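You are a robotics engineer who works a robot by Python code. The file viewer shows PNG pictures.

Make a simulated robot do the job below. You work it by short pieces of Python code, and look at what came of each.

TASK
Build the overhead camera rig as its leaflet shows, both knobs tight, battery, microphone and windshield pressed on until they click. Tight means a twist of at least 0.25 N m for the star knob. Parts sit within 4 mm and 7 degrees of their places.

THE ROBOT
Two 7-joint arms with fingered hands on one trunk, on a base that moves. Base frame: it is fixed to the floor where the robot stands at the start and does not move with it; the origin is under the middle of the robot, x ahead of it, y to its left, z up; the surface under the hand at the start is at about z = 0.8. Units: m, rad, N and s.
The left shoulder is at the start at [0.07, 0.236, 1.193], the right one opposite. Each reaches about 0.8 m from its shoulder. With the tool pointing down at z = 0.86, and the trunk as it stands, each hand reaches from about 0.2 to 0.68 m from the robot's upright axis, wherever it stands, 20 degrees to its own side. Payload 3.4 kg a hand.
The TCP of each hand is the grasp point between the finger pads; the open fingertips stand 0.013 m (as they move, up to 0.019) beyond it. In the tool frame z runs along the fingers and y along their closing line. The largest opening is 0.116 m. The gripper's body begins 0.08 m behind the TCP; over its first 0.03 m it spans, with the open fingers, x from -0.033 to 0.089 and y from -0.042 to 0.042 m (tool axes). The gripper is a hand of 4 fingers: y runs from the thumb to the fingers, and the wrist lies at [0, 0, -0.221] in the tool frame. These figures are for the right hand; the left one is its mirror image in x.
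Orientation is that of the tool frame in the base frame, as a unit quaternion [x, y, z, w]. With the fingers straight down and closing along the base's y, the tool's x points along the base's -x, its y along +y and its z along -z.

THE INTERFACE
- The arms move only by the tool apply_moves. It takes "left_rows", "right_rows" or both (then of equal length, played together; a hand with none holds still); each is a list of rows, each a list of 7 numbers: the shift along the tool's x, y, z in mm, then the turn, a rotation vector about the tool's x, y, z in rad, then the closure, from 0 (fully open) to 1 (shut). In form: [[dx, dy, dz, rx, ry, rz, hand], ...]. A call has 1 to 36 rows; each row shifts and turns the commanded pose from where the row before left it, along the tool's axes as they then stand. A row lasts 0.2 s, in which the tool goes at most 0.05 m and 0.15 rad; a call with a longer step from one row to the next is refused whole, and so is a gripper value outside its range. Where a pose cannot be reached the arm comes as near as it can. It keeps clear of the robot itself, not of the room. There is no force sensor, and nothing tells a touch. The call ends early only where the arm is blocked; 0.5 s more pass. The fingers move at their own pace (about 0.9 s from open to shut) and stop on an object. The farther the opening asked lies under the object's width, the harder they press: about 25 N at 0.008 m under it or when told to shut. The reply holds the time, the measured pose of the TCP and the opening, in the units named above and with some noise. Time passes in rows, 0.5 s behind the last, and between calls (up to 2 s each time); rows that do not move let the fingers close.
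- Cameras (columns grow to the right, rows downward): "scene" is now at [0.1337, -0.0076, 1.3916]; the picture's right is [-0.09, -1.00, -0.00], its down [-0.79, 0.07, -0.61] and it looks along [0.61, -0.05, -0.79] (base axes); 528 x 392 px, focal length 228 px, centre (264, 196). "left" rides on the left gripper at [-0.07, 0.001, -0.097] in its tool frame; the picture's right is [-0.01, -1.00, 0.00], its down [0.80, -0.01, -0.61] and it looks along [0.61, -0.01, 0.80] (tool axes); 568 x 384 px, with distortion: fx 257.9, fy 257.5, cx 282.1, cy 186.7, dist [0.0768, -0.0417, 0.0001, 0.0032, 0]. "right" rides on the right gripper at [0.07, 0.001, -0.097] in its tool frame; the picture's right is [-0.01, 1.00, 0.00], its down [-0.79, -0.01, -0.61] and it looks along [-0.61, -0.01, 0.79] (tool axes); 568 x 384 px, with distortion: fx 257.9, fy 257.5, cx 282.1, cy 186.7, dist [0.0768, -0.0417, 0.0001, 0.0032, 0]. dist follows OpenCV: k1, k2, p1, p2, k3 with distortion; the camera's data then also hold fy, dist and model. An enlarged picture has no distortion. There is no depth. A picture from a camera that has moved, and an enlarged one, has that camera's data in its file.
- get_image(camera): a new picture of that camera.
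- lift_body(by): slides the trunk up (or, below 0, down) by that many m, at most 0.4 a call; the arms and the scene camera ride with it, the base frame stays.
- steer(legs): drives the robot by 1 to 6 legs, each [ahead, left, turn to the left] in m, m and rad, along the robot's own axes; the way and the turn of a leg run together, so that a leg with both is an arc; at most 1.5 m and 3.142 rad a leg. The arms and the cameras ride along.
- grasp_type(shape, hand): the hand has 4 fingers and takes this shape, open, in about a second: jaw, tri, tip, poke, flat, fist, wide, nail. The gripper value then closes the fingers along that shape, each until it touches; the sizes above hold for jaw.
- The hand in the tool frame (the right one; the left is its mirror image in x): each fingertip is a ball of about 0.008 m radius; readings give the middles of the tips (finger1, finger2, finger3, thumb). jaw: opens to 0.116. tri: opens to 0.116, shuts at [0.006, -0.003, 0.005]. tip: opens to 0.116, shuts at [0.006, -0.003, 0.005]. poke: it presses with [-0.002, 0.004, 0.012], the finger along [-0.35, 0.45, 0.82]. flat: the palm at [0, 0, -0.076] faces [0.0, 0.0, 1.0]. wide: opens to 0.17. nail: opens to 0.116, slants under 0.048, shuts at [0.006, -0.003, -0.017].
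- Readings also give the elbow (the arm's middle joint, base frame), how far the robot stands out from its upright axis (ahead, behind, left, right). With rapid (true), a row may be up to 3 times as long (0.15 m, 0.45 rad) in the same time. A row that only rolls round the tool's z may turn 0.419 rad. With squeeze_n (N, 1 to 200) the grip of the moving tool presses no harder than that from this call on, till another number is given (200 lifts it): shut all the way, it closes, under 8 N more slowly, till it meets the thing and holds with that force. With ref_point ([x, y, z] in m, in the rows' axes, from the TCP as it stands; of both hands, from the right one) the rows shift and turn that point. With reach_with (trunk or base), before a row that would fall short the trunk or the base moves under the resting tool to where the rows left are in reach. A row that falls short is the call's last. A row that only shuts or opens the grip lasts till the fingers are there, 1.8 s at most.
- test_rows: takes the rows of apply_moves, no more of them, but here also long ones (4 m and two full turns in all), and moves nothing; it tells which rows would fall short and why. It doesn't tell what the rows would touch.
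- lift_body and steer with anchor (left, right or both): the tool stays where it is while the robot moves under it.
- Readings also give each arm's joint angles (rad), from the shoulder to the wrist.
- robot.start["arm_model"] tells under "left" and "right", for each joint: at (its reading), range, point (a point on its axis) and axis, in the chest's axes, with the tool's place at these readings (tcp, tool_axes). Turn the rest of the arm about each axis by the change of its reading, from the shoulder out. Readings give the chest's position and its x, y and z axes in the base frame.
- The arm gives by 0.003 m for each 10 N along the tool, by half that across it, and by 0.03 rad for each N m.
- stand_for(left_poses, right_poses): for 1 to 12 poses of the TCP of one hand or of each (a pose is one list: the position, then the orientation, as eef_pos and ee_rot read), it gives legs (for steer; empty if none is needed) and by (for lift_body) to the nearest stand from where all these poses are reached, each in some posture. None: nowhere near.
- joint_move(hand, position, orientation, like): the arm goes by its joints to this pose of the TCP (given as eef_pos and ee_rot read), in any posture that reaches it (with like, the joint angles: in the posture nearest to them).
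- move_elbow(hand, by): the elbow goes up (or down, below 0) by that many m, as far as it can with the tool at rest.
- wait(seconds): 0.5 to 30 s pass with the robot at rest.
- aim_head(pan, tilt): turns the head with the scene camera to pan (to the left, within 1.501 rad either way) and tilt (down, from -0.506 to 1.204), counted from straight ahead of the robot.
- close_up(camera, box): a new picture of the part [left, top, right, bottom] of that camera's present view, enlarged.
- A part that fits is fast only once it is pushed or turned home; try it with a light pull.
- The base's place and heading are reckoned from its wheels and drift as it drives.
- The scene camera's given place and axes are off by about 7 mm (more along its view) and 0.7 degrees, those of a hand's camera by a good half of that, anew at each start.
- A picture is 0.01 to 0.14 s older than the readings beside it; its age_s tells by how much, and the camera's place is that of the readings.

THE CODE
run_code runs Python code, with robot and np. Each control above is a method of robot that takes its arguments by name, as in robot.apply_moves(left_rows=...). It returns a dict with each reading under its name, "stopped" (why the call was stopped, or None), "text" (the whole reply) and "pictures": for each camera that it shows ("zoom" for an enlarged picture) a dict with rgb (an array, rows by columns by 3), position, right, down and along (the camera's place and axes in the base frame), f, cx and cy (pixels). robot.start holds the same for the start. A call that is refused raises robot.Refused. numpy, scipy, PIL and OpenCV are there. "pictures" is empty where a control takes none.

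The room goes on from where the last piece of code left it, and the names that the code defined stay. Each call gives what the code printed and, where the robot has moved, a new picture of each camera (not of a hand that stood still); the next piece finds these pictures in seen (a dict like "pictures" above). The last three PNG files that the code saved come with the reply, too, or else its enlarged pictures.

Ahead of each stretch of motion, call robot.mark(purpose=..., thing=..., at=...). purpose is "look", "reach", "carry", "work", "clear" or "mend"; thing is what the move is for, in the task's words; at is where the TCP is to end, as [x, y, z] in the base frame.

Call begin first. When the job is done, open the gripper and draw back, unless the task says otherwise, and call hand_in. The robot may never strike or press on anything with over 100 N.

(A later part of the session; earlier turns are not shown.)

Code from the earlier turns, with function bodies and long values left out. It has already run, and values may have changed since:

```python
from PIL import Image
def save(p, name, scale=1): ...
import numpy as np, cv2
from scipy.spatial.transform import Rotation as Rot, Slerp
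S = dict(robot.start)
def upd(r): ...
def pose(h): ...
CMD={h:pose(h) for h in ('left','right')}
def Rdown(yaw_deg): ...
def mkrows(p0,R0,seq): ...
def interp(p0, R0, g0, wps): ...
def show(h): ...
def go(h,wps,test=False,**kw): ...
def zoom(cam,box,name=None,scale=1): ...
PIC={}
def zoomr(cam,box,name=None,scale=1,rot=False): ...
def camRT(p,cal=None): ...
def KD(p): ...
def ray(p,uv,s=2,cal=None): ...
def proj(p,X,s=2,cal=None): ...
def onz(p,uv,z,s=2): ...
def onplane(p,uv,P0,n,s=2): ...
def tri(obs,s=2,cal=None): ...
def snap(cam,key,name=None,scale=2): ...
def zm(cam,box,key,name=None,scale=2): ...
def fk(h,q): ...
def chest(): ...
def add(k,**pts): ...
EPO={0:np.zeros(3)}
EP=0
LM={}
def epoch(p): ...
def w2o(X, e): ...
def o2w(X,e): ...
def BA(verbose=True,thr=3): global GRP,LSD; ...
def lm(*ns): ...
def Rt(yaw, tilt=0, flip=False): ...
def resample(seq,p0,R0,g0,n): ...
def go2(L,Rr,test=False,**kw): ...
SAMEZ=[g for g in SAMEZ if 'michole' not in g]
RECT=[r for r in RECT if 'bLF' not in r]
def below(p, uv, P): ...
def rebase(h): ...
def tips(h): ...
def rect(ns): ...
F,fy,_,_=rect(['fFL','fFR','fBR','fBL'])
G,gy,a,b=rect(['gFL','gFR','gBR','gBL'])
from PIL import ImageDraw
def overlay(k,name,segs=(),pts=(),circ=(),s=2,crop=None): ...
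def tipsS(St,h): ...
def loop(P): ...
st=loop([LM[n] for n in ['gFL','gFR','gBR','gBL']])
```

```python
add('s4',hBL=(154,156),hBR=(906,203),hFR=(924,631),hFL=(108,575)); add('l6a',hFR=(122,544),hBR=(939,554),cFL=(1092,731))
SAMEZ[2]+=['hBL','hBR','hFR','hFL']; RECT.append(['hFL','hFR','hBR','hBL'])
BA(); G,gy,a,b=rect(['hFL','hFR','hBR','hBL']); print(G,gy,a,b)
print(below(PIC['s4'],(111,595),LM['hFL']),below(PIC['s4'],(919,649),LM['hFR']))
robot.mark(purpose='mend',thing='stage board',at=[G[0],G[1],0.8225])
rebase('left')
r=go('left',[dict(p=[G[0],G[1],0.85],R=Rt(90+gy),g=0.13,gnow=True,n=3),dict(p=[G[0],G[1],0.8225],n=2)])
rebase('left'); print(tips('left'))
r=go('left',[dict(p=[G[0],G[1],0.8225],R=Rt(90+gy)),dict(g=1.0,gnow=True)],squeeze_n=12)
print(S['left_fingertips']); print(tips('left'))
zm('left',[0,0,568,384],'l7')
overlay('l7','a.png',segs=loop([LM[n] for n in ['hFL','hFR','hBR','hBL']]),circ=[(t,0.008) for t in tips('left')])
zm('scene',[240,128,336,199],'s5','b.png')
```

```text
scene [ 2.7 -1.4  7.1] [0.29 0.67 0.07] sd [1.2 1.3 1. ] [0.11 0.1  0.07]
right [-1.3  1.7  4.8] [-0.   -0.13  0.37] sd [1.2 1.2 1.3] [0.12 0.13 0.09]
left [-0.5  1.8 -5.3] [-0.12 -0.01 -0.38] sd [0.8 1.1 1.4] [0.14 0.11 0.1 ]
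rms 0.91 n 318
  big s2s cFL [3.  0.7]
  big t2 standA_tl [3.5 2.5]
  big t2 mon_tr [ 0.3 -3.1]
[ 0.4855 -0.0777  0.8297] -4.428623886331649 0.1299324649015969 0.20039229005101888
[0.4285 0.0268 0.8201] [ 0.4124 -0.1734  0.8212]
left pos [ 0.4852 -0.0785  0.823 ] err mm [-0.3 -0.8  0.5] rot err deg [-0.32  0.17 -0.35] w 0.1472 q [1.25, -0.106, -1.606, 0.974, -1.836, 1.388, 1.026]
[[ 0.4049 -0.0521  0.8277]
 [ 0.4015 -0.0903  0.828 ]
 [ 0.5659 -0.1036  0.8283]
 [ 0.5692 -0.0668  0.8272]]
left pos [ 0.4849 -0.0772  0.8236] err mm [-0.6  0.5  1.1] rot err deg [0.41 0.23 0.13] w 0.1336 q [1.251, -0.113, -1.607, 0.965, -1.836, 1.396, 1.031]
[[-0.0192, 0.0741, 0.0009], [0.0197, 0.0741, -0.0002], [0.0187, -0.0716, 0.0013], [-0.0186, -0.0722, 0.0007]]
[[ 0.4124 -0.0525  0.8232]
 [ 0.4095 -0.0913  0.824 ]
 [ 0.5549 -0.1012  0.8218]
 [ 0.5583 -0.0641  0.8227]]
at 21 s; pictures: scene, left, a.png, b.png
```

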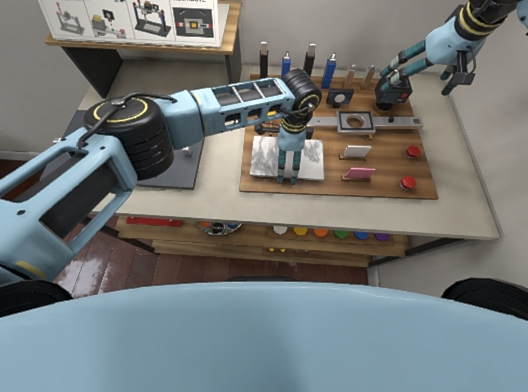

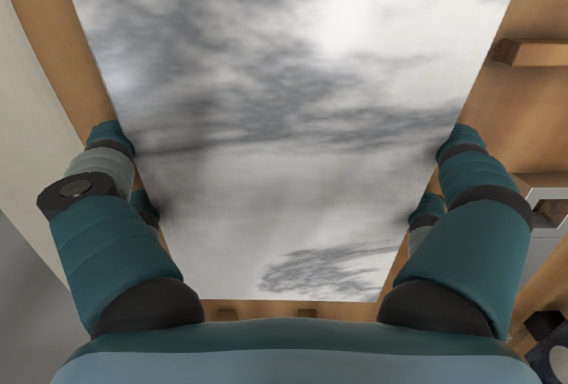

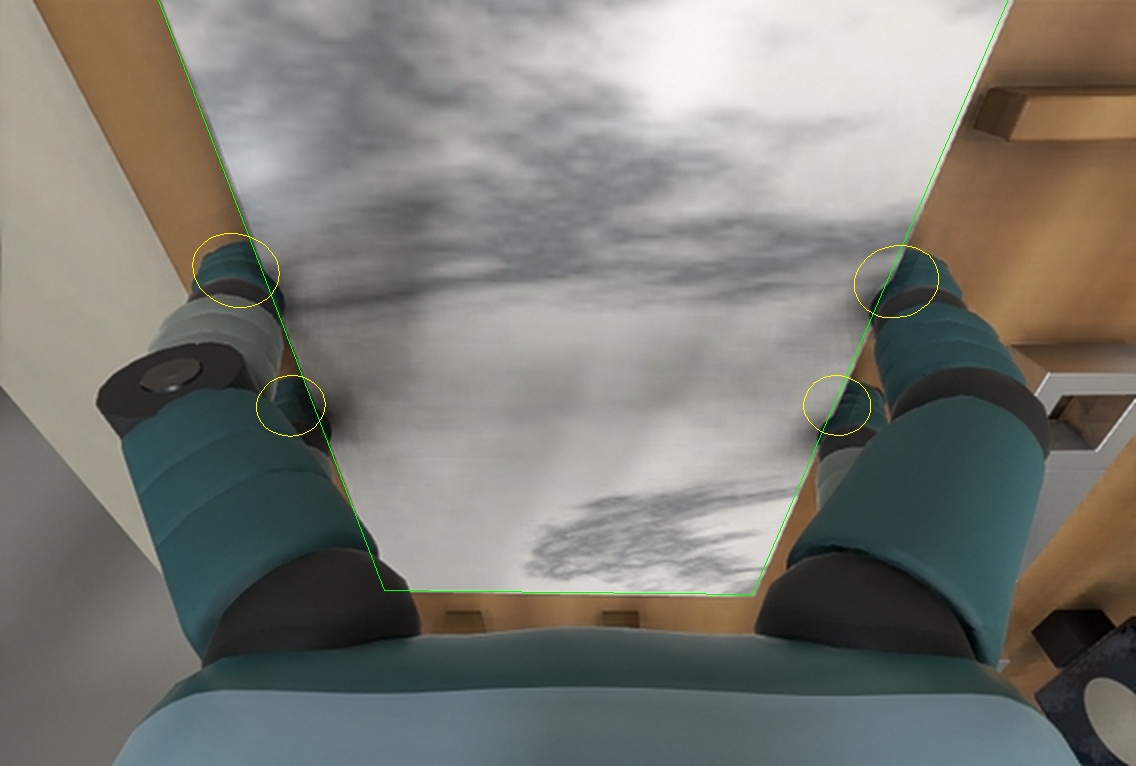

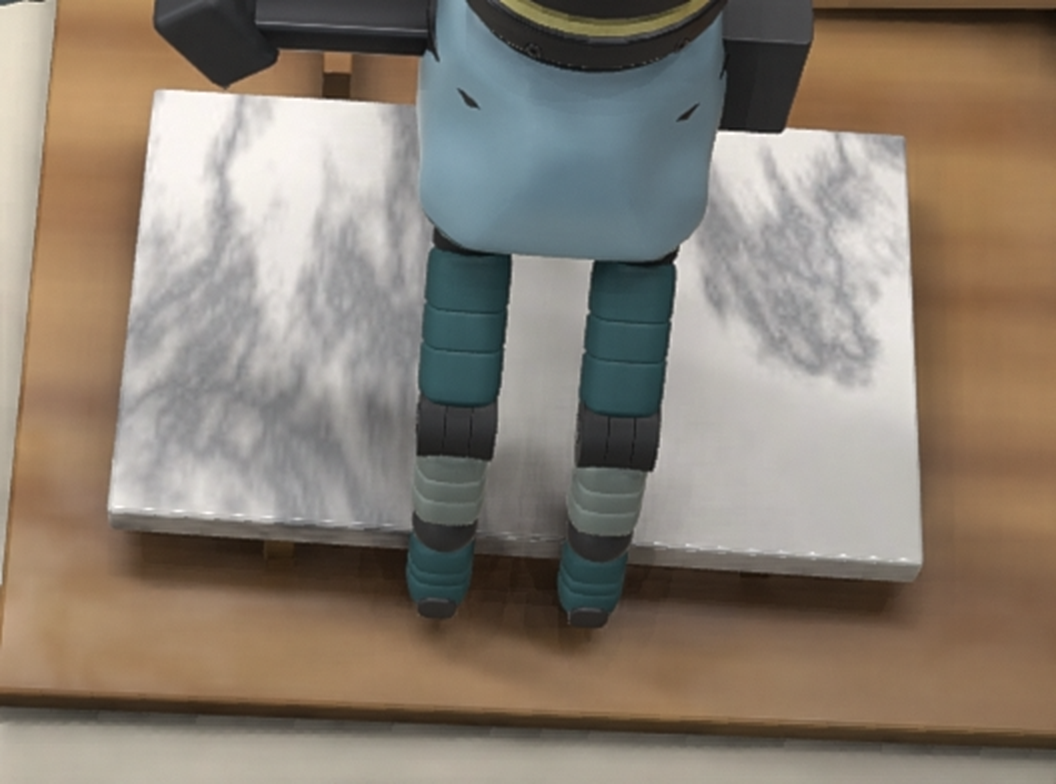

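```python
robot.mark(purpose='carry',thing='stage board',at=[F[0],F[1],0.83])
p0=CMD['left'][0].copy()
r=go('left',[dict(p=p0+[0,0,0.024],n=3)])
print(S['left_fingertips'])
zm('left',[0,0,568,384],'l8','a.png')
```

```text
left pos [ 0.4847 -0.0783  0.8481] err mm [-0.8 -0.6  1.6] rot err deg [0.25 0.07 0.22] w 0.0912 q [1.292, -0.091, -1.585, 1.019, -1.817, 1.438, 1.056]
[[-0.019, 0.0403, 0.0081], [0.019, 0.0407, 0.0086], [0.0185, -0.04, 0.0077], [-0.0192, -0.045, 0.0066]]
at 22 s; pictures: scene, left, a.png
```

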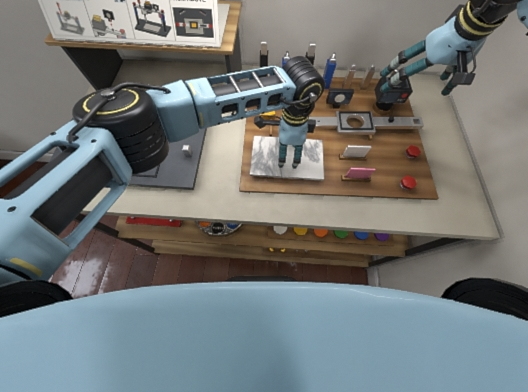

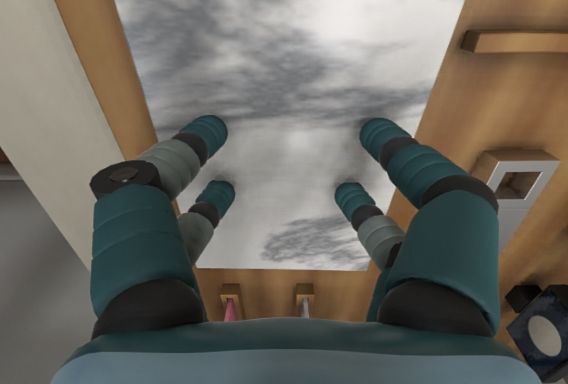

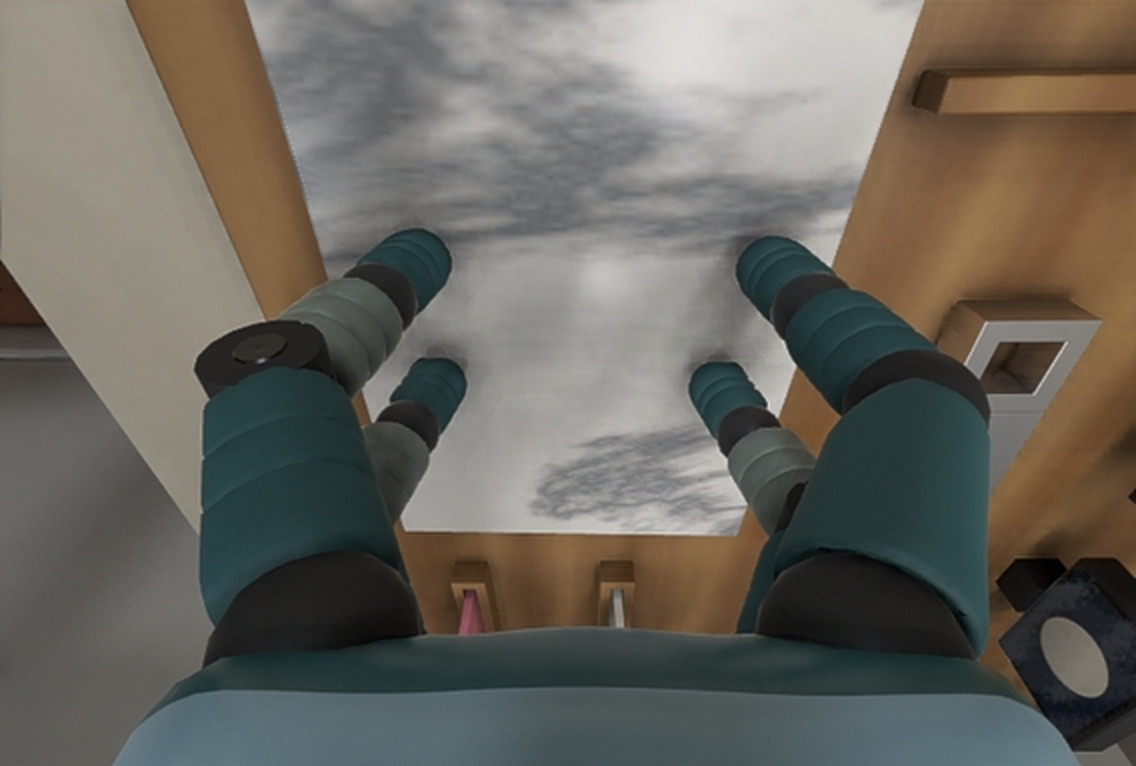

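```python
def toolpt(k,uv,h,x):
    St=PIC[k]['S']; R=Rot.from_quat(St[h+'_ee_rot']).as_matrix(); p=np.array(St[h+'_eef_pos'])
    X=onplane(PIC[k],uv,p+R[:,0]*x,R[:,0]); return R.T@(X-p)
for k,us in [('l4',[(205,290),(202,310),(140,405)]),('l7',[(236,275),(240,298),(172,385)]),('l6',[(347,268),(320,298),(200,375)]),('l8',[(415,262),(383,295),(262,360)])]:
    print(k,PIC[k]['S']['left_gripper_width'],[ (toolpt(k,u,'left',-0.019)[1:]*1000).round(1) for u in us])
zm('scene',[240,100,346,199],'s6','a.png')
zm('left',[0,0,568,384],'l9','b.png')
zm('scene',[350,0,528,130],'s6r','c.png')
```

```text
l4 0.1429 [array([77.8, -7.7]), array([ 73.8, -15.6]), array([ 67.1, -43.5])]
l7 0.1336 [array([73.9, -0.5]), array([ 67.9, -10.5]), array([ 64.4, -38.5])]
l6 0.0928 [array([52.3,  0.1]), array([ 52.9, -13.4]), array([ 62.2, -38.8])]
l8 0.0912 [array([38.2, 10. ]), array([41.1, -6. ]), array([ 55.3, -29.7])]
at 23 s; pictures: a.png, b.png, c.png
```

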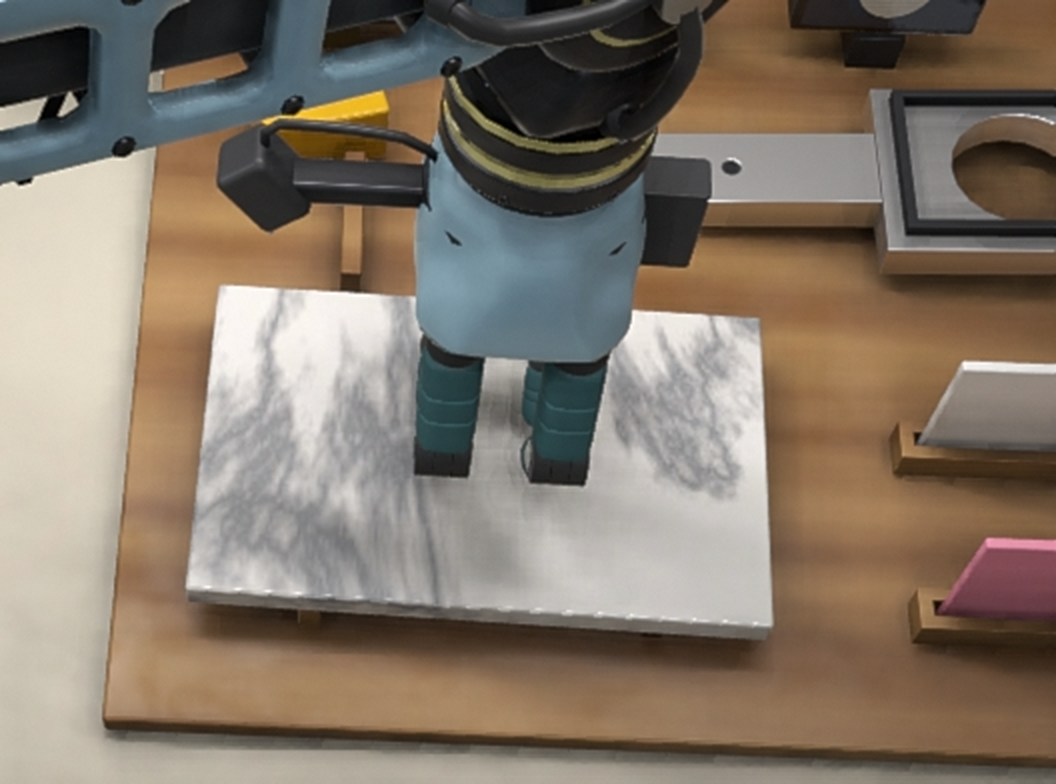

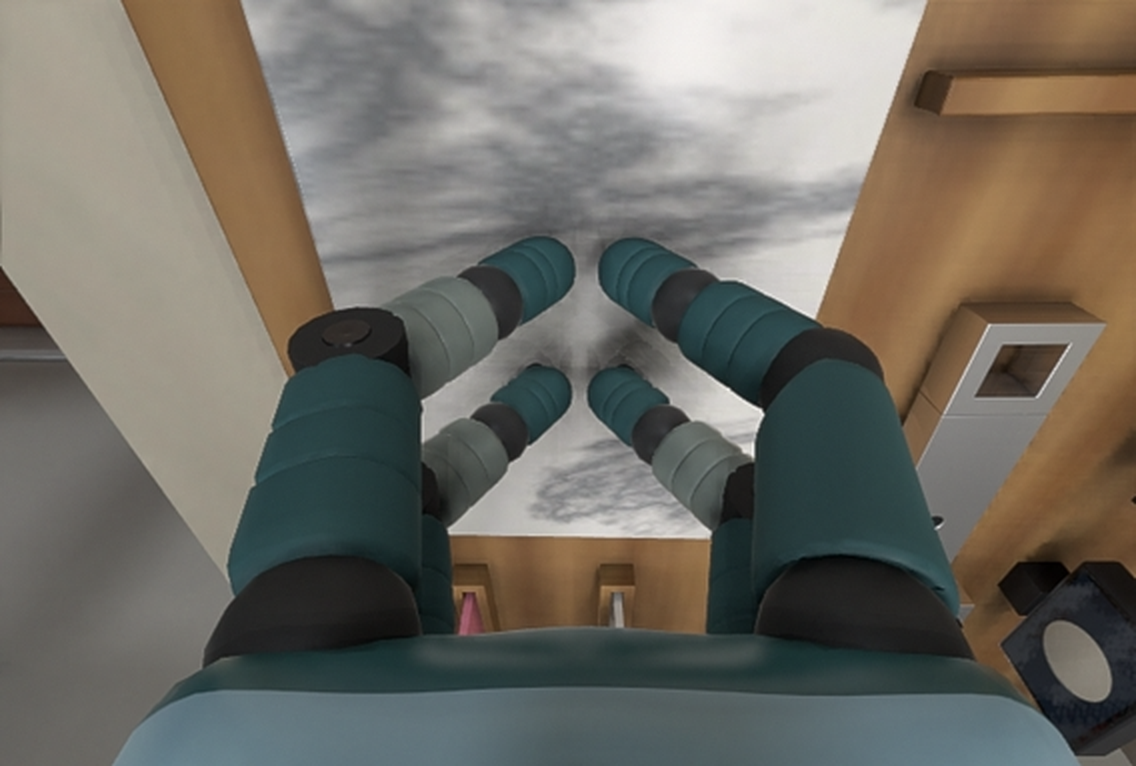

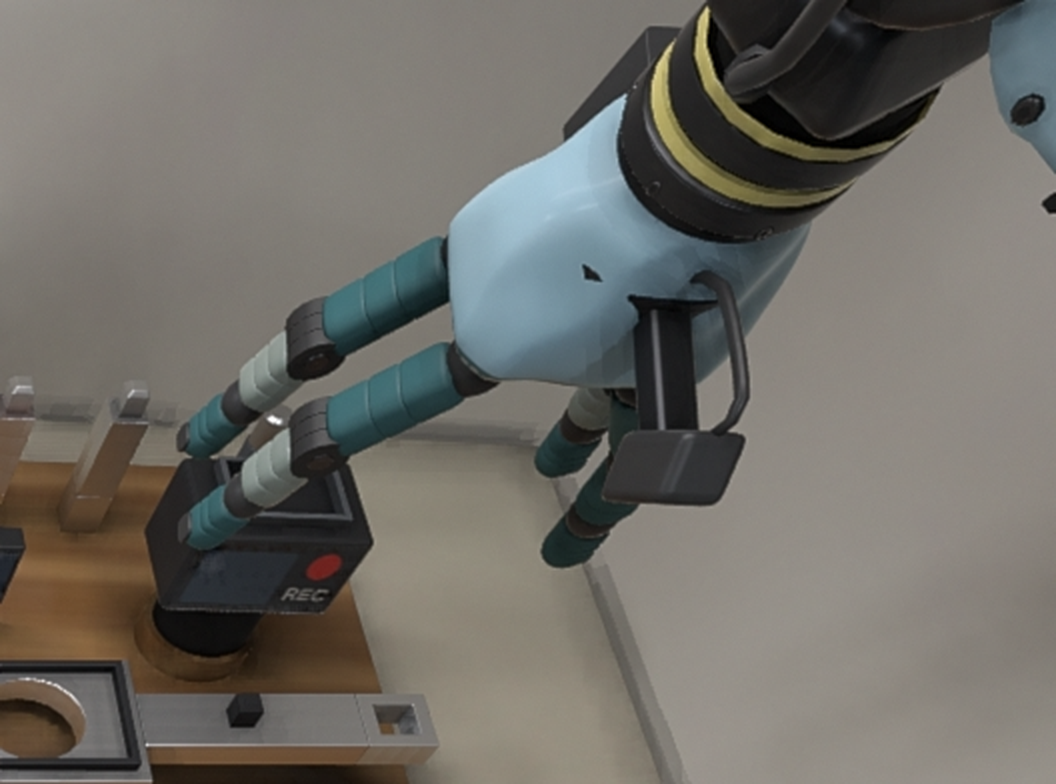

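```python
r=robot.get_image(camera='left'); print(r['text']); print(r.keys())
r=robot.close_up(camera='left',box=[230,100,350,230]); print(r['text'],r.keys())
```

```text
taken
dict_keys(['stopped', 'text', 'taken', 'pictures'])
2.96 times; it has an f, cx and cy of its own dict_keys(['stopped', 'text', '2.96 times; it has an f, cx and cy of its own', 'pictures'])
at 23 s; pictures: 068_zoom.png
```

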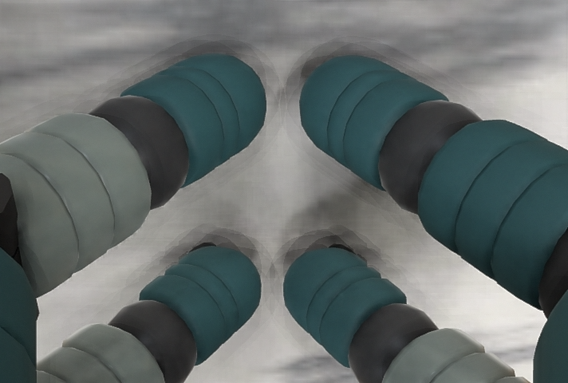

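```python
r=upd(robot.wait(seconds=0.5)); print(S['left_fingertips'],S['left_gripper_width']); print(tips('left')); show('left')
zm('left',[200,90,380,230],'l9z')
overlay('l9z','a.png',circ=[(t,0.008) for t in tips('left')])
zm('right',[0,0,568,384],'r6')
overlay('r6','b.png',circ=[(t,0.008) for t in tips('right')])
zm('scene',[370,40,470,115],'s6rz')
overlay('s6rz','c.png',circ=[(t,0.008) for t in tips('right')])
```

```text
[[-0.0197, 0.005, 0.0055], [0.0198, 0.0045, 0.0036], [0.0195, -0.0061, 0.004], [-0.0199, -0.0052, 0.0044]] 0.0
[[ 0.4813 -0.0562  0.8417]
 [ 0.4789 -0.0957  0.8433]
 [ 0.4895 -0.0962  0.8428]
 [ 0.4915 -0.0568  0.8427]]
left pos [ 0.4849 -0.0763  0.847 ] err mm [-0.6  1.4  0.5] rot err deg [0.41 0.23 0.22] w 0.0 q [1.29, -0.093, -1.587, 1.019, -1.817, 1.438, 1.056]
at 24 s; pictures: scene, left, a.png, b.png, c.png
```

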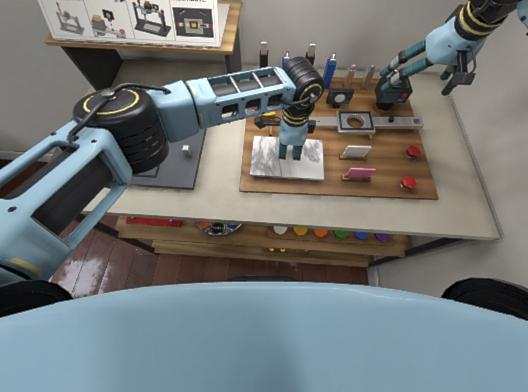

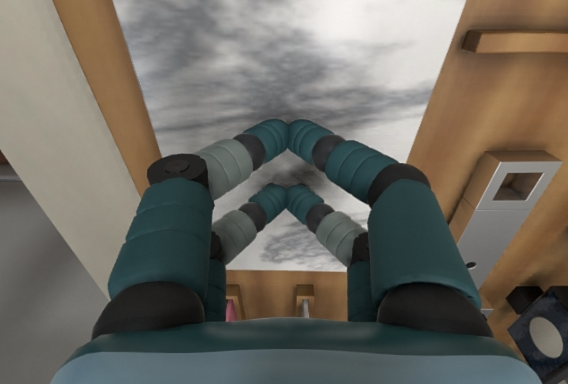

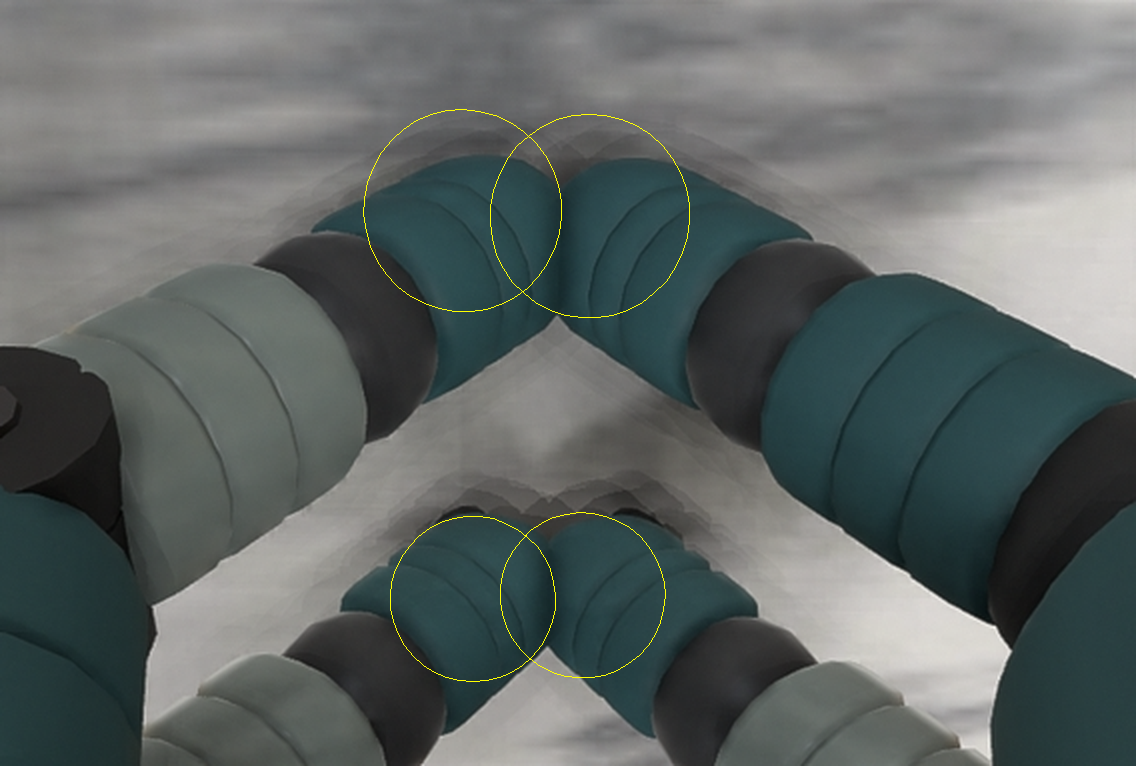

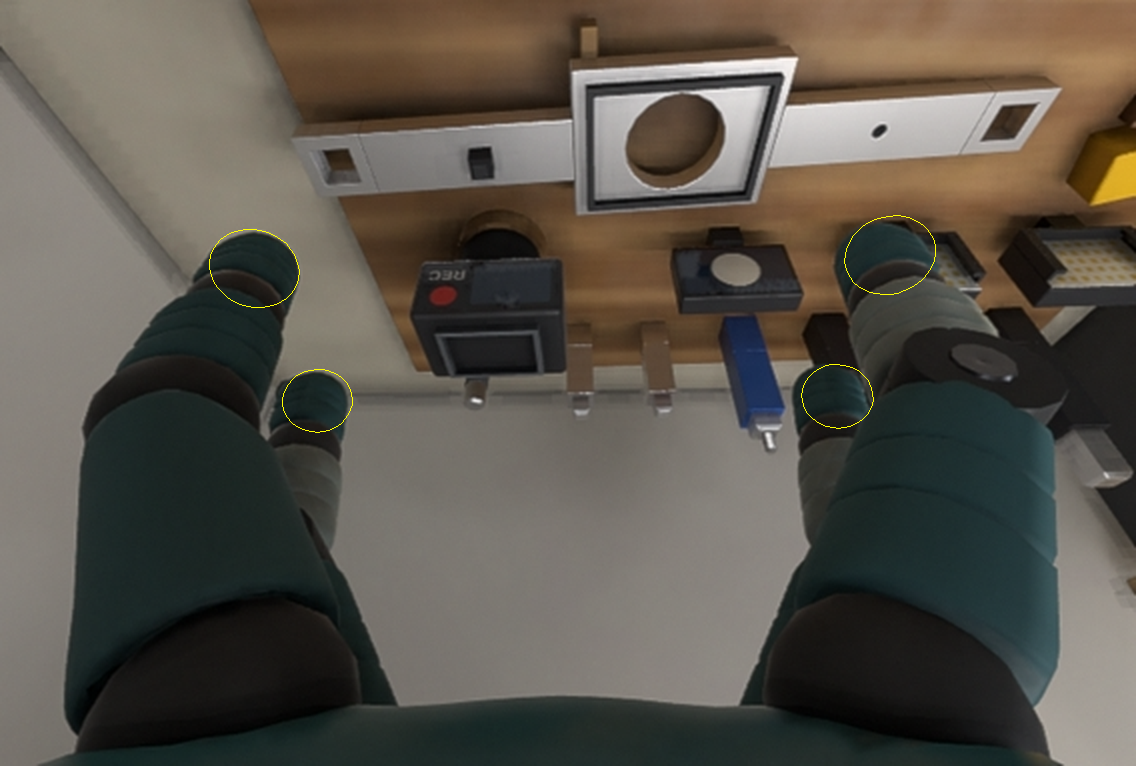

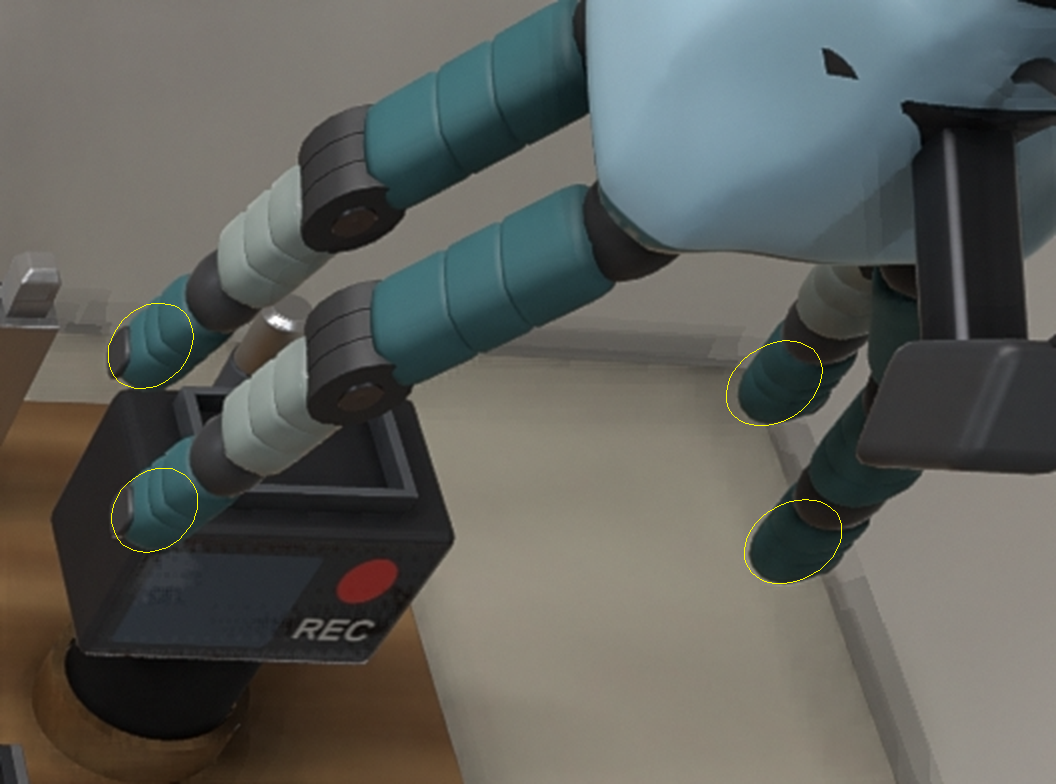

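```python
for cam in ('left','right','scene'):
    P=[robot.get_image(camera=cam)['pictures'][cam] for i in range(8)]
    pos=np.array([p['position'] for p in P]); Rs=Rot.from_matrix([np.array([p['right'],p['down'],p['along']]).T for p in P]); m=Rs.mean()
    print(cam,pos.mean(0),(pos.std(0)*1000).round(2),np.degrees((Rs*m.inv()).as_rotvec().std(0)).round(3))
    g=[cv2.cvtColor(p['rgb'],cv2.COLOR_RGB2GRAY).astype(np.float32) for p in P]
    print([np.round(cv2.phaseCorrelate(g[0],x)[0],2).tolist() for x in g[1:4]])
for k in ('l3','l4','l5','l6','l7','l8','l9','l9z','r6'):
    St=PIC[k]['S']; h=PIC[k]['cam']; R=Rot.from_quat(St[h+'_ee_rot']).as_matrix(); p=np.array(St[h+'_eef_pos'])
    print(k,(R.T@(PIC[k]['position']-p)*1000).round(1),(R.T@PIC[k]['along']),(R.T@PIC[k]['right']))
```

```text
left [ 0.4906 -0.0093  0.9435] [0. 0. 0.] [0. 0. 0.]
[[0.0, -0.01], [0.0, 0.0], [-0.0, 0.0]]
right [ 0.4592 -0.3335  1.0958] [0. 0. 0.] [0. 0. 0.]
[[0.01, -0.0], [0.01, -0.0], [0.01, -0.01]]
scene [ 0.1172 -0.0022  1.3737] [0. 0. 0.] [0. 0. 0.]
[[-0.0, -0.0], [-0.0, -0.0], [-0.0, -0.01]]
l3 [-69.4  -1.2 -96.1] [ 0.6066 -0.0045  0.795 ] [-0.0074 -1.     -0.0002]
l4 [-69.7   1.5 -96.5] [ 0.6063 -0.0057  0.7952] [-0.0103 -0.9999  0.0007]
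l5 [-70.9  -0.1 -96.4] [ 0.6074 -0.0034  0.7944] [-0.0088 -0.9999  0.0023]
l6 [-68.8   1.9 -98.4] [ 0.6059 -0.0037  0.7955] [-0.0082 -0.9999  0.0017]
l7 [-70.2   0.  -97. ] [ 0.6087 -0.0066  0.7934] [-0.008  -0.9999 -0.002 ]
l8 [-71.4   0.6 -96.9] [ 0.6074 -0.0048  0.7944] [-0.008  -0.9999 -0.    ]
l9 [-69.6  -0.7 -95.1] [ 0.6053 -0.0039  0.796 ] [-0.0087 -1.      0.0018]
l9z [-67.9  -0.3 -96. ] [ 0.6074 -0.0062  0.7943] [-0.0087 -1.     -0.0011]
r6 [ 70.2   2.  -96.8] [-0.6087 -0.006   0.7934] [-0.0107  0.9999 -0.0007]
at 24 s; pictures: none, as the robot has not moved
```

```python
def filt(h,gain=0.35):
    p,R=pose(h); pc,Rc=CMD[h]
    CMD[h]=(pc+gain*(p-pc), Rot.from_rotvec(gain*Rot.from_matrix(R@Rc.T).as_rotvec()).as_matrix()@Rc)
def Rz(a): return Rot.from_euler('z',a,degrees=True).as_matrix()
def Rhook(yaw,beta):  # tool z leans toward +y (of the yawed frame) by beta
    return Rz(yaw)@Rot.from_euler('x',beta,degrees=True).as_matrix()@np.diag([-1.,1.,-1.])
def drive(legs,anchor=None):
    global EP
    kw={'anchor':anchor} if anchor else {}
    r=upd(robot.steer(legs=legs,**kw)); print(S['robot x, y, heading'],S['stands out'])
    for h in ('left','right'): rebase(h)
    EPO[max(EPO)+1]=EPO[EP].copy(); EP=max(EPO); return r
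_zm=zm
def zm(cam,box,key,name=None,scale=2):
    p=_zm(cam,box,key,name,scale); p['ep']=EP; p['grp']=(cam,float(S['t'])).__repr__(); return p
def O(X): return w2o(np.array(X,float),EPO[EP])[0]      # world -> present odometry frame
def W(X,k=None): return o2w(np.array(X,float),EPO[EP if k is None else epoch(PIC[k])])[0]
def oyaw(y): return y-np.degrees(EPO[EP][2])
filt('left')
robot.mark(purpose='mend',thing='stage board',at=[0.493,-0.005,0.83])
r=go('left',[dict(p=[0.48,-0.075,0.885],R=Rt(75),g=0.8),dict(p=[0.46,-0.06,0.93],R=Rhook(-4.4,-16),g=0.676)],squeeze_n=200)
r=drive([[0.03,0.16,0.0]]); print(r['text'])
r=upd(robot.aim_head(pan=0.0,tilt=0.95))
```

```text
left pos [ 0.4592 -0.0593  0.9316] err mm [-0.8  0.7  1.6] rot err deg [-0.23 -0.18 -0.2 ] w 0.0538 q [1.374, 0.271, -1.484, 1.527, -1.653, 1.335, -0.419]
[0.0296, 0.156, -0.001] [0.586, 0.263, 0.343, 0.534]
t: 29.1
left_eef_pos: [0.4898, 0.1007, 0.9305]
left_ee_rot: [0.041, 0.989, -0.142, -0.005]
left_gripper_width: 0.0545
left_shape: wide
left_fingertips: [[-0.0188, 0.0349, 0.0055], [0.0196, 0.0356, 0.0051], [0.019, -0.0352, 0.0046], [-0.0179, -0.0348, 0.0053]]
left_joint angles: [1.374, 0.272, -1.484, 1.529, -1.653, 1.333, -0.417]
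left_elbow: [0.368, 0.4398, 1.1416]
right_eef_pos: [0.5813, -0.1821, 1.0211]
right_ee_rot: [0.035, 0.991, -0.004, 0.13]
right_gripper_width: 0.1163
right_shape: jaw
right_fingertips: [[0.0188, 0.0661, 0.0051], [-0.0192, 0.0664, 0.0047], [-0.0188, -0.0653, 0.0055], [0.0185, -0.0662, 0.0046]]
right_joint angles: [1.286, 1.063, -1.072, 1.649, -1.841, 1.606, 2.155]
right_elbow: [0.2506, -0.3047, 1.1611]
trunk travel left (down, up): [-0.7, 0.24]
robot x, y, heading: [0.0296, 0.156, -0.001]
stands out: [0.586, 0.263, 0.343, 0.534]
chest position: [0.0346, 0.1601, 1.1919]
chest axes: [[1.0, -0.0024, -0.0034], [0.0024, 1.0, 0.0], [0.0034, 0.0, 1.0]]
head pan, tilt: [0.0, 1.15]
at 30 s; pictures: scene, right, left
```

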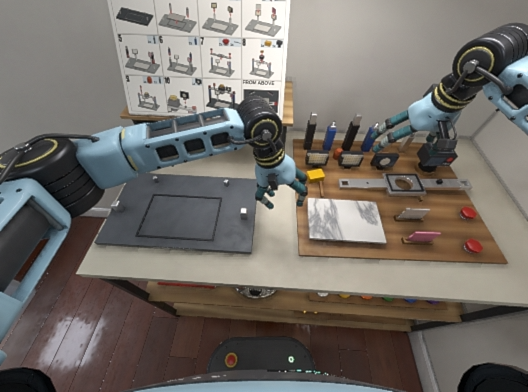

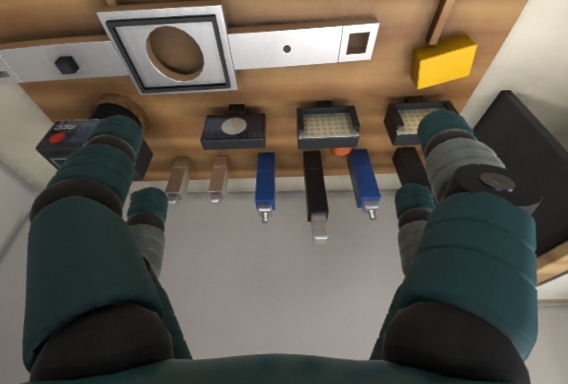

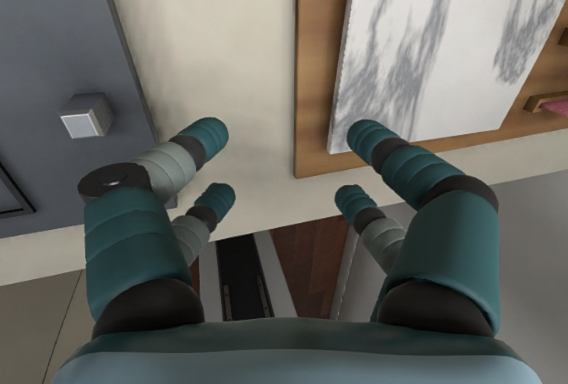

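```python
zm('scene',[98,160,262,260],'s7p','a.png')
zm('scene',[292,168,412,262],'s7s','b.png')
zm('right',[160,90,430,255],'r7','c.png')
zm('right',[90,0,490,110],'r7b')
zm('left',[0,0,568,384],'l10')
```

```text
at 30 s; pictures: a.png, b.png, c.png
```

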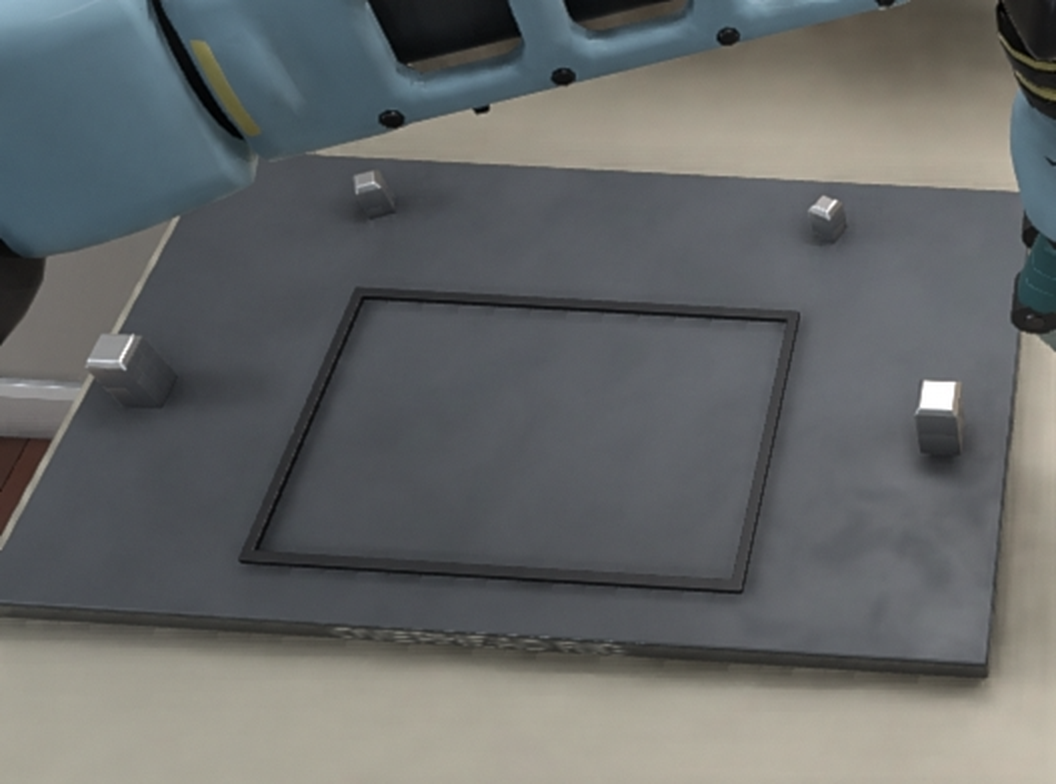

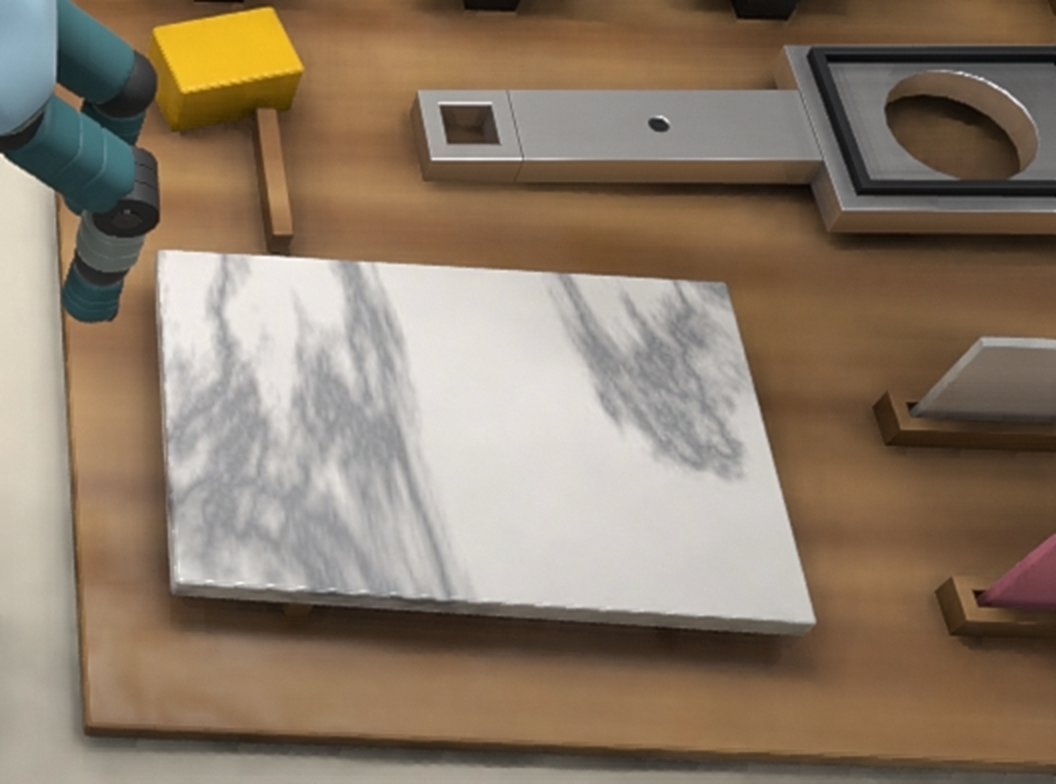

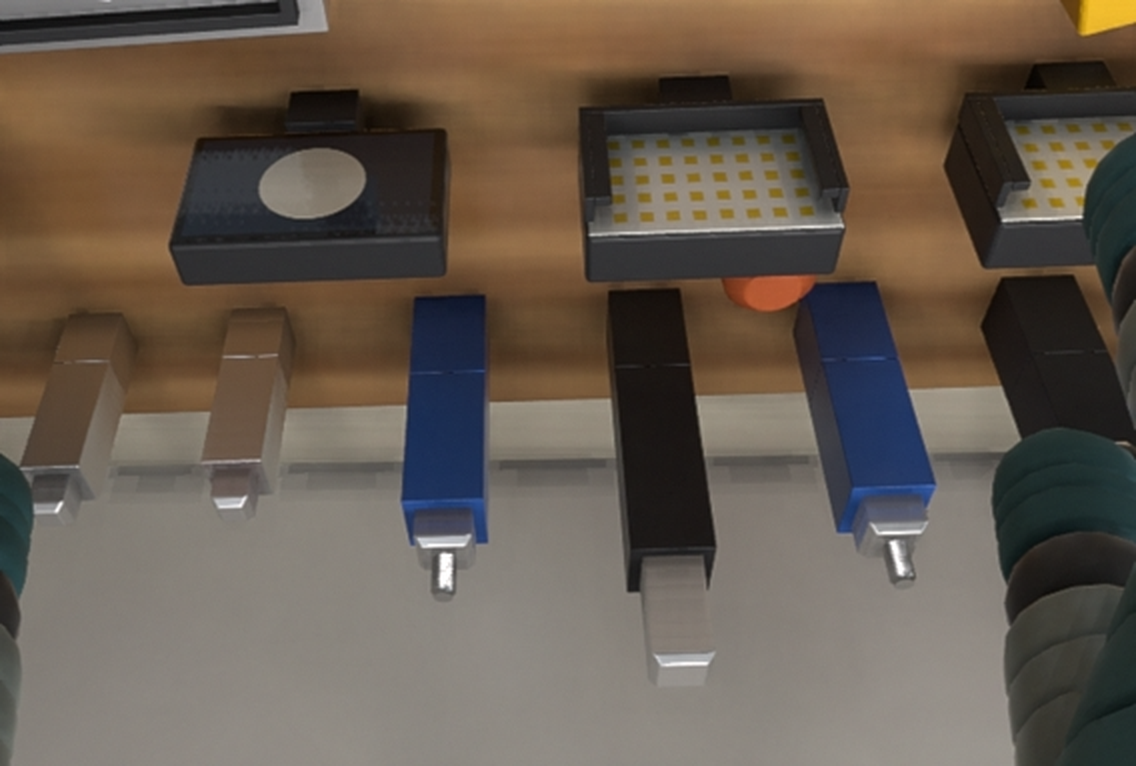

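```python
save(PIC['r7b'],'a.png',2); save(PIC['l10'],'b.png',2)
```

```text
at 30 s; pictures: a.png, b.png
```

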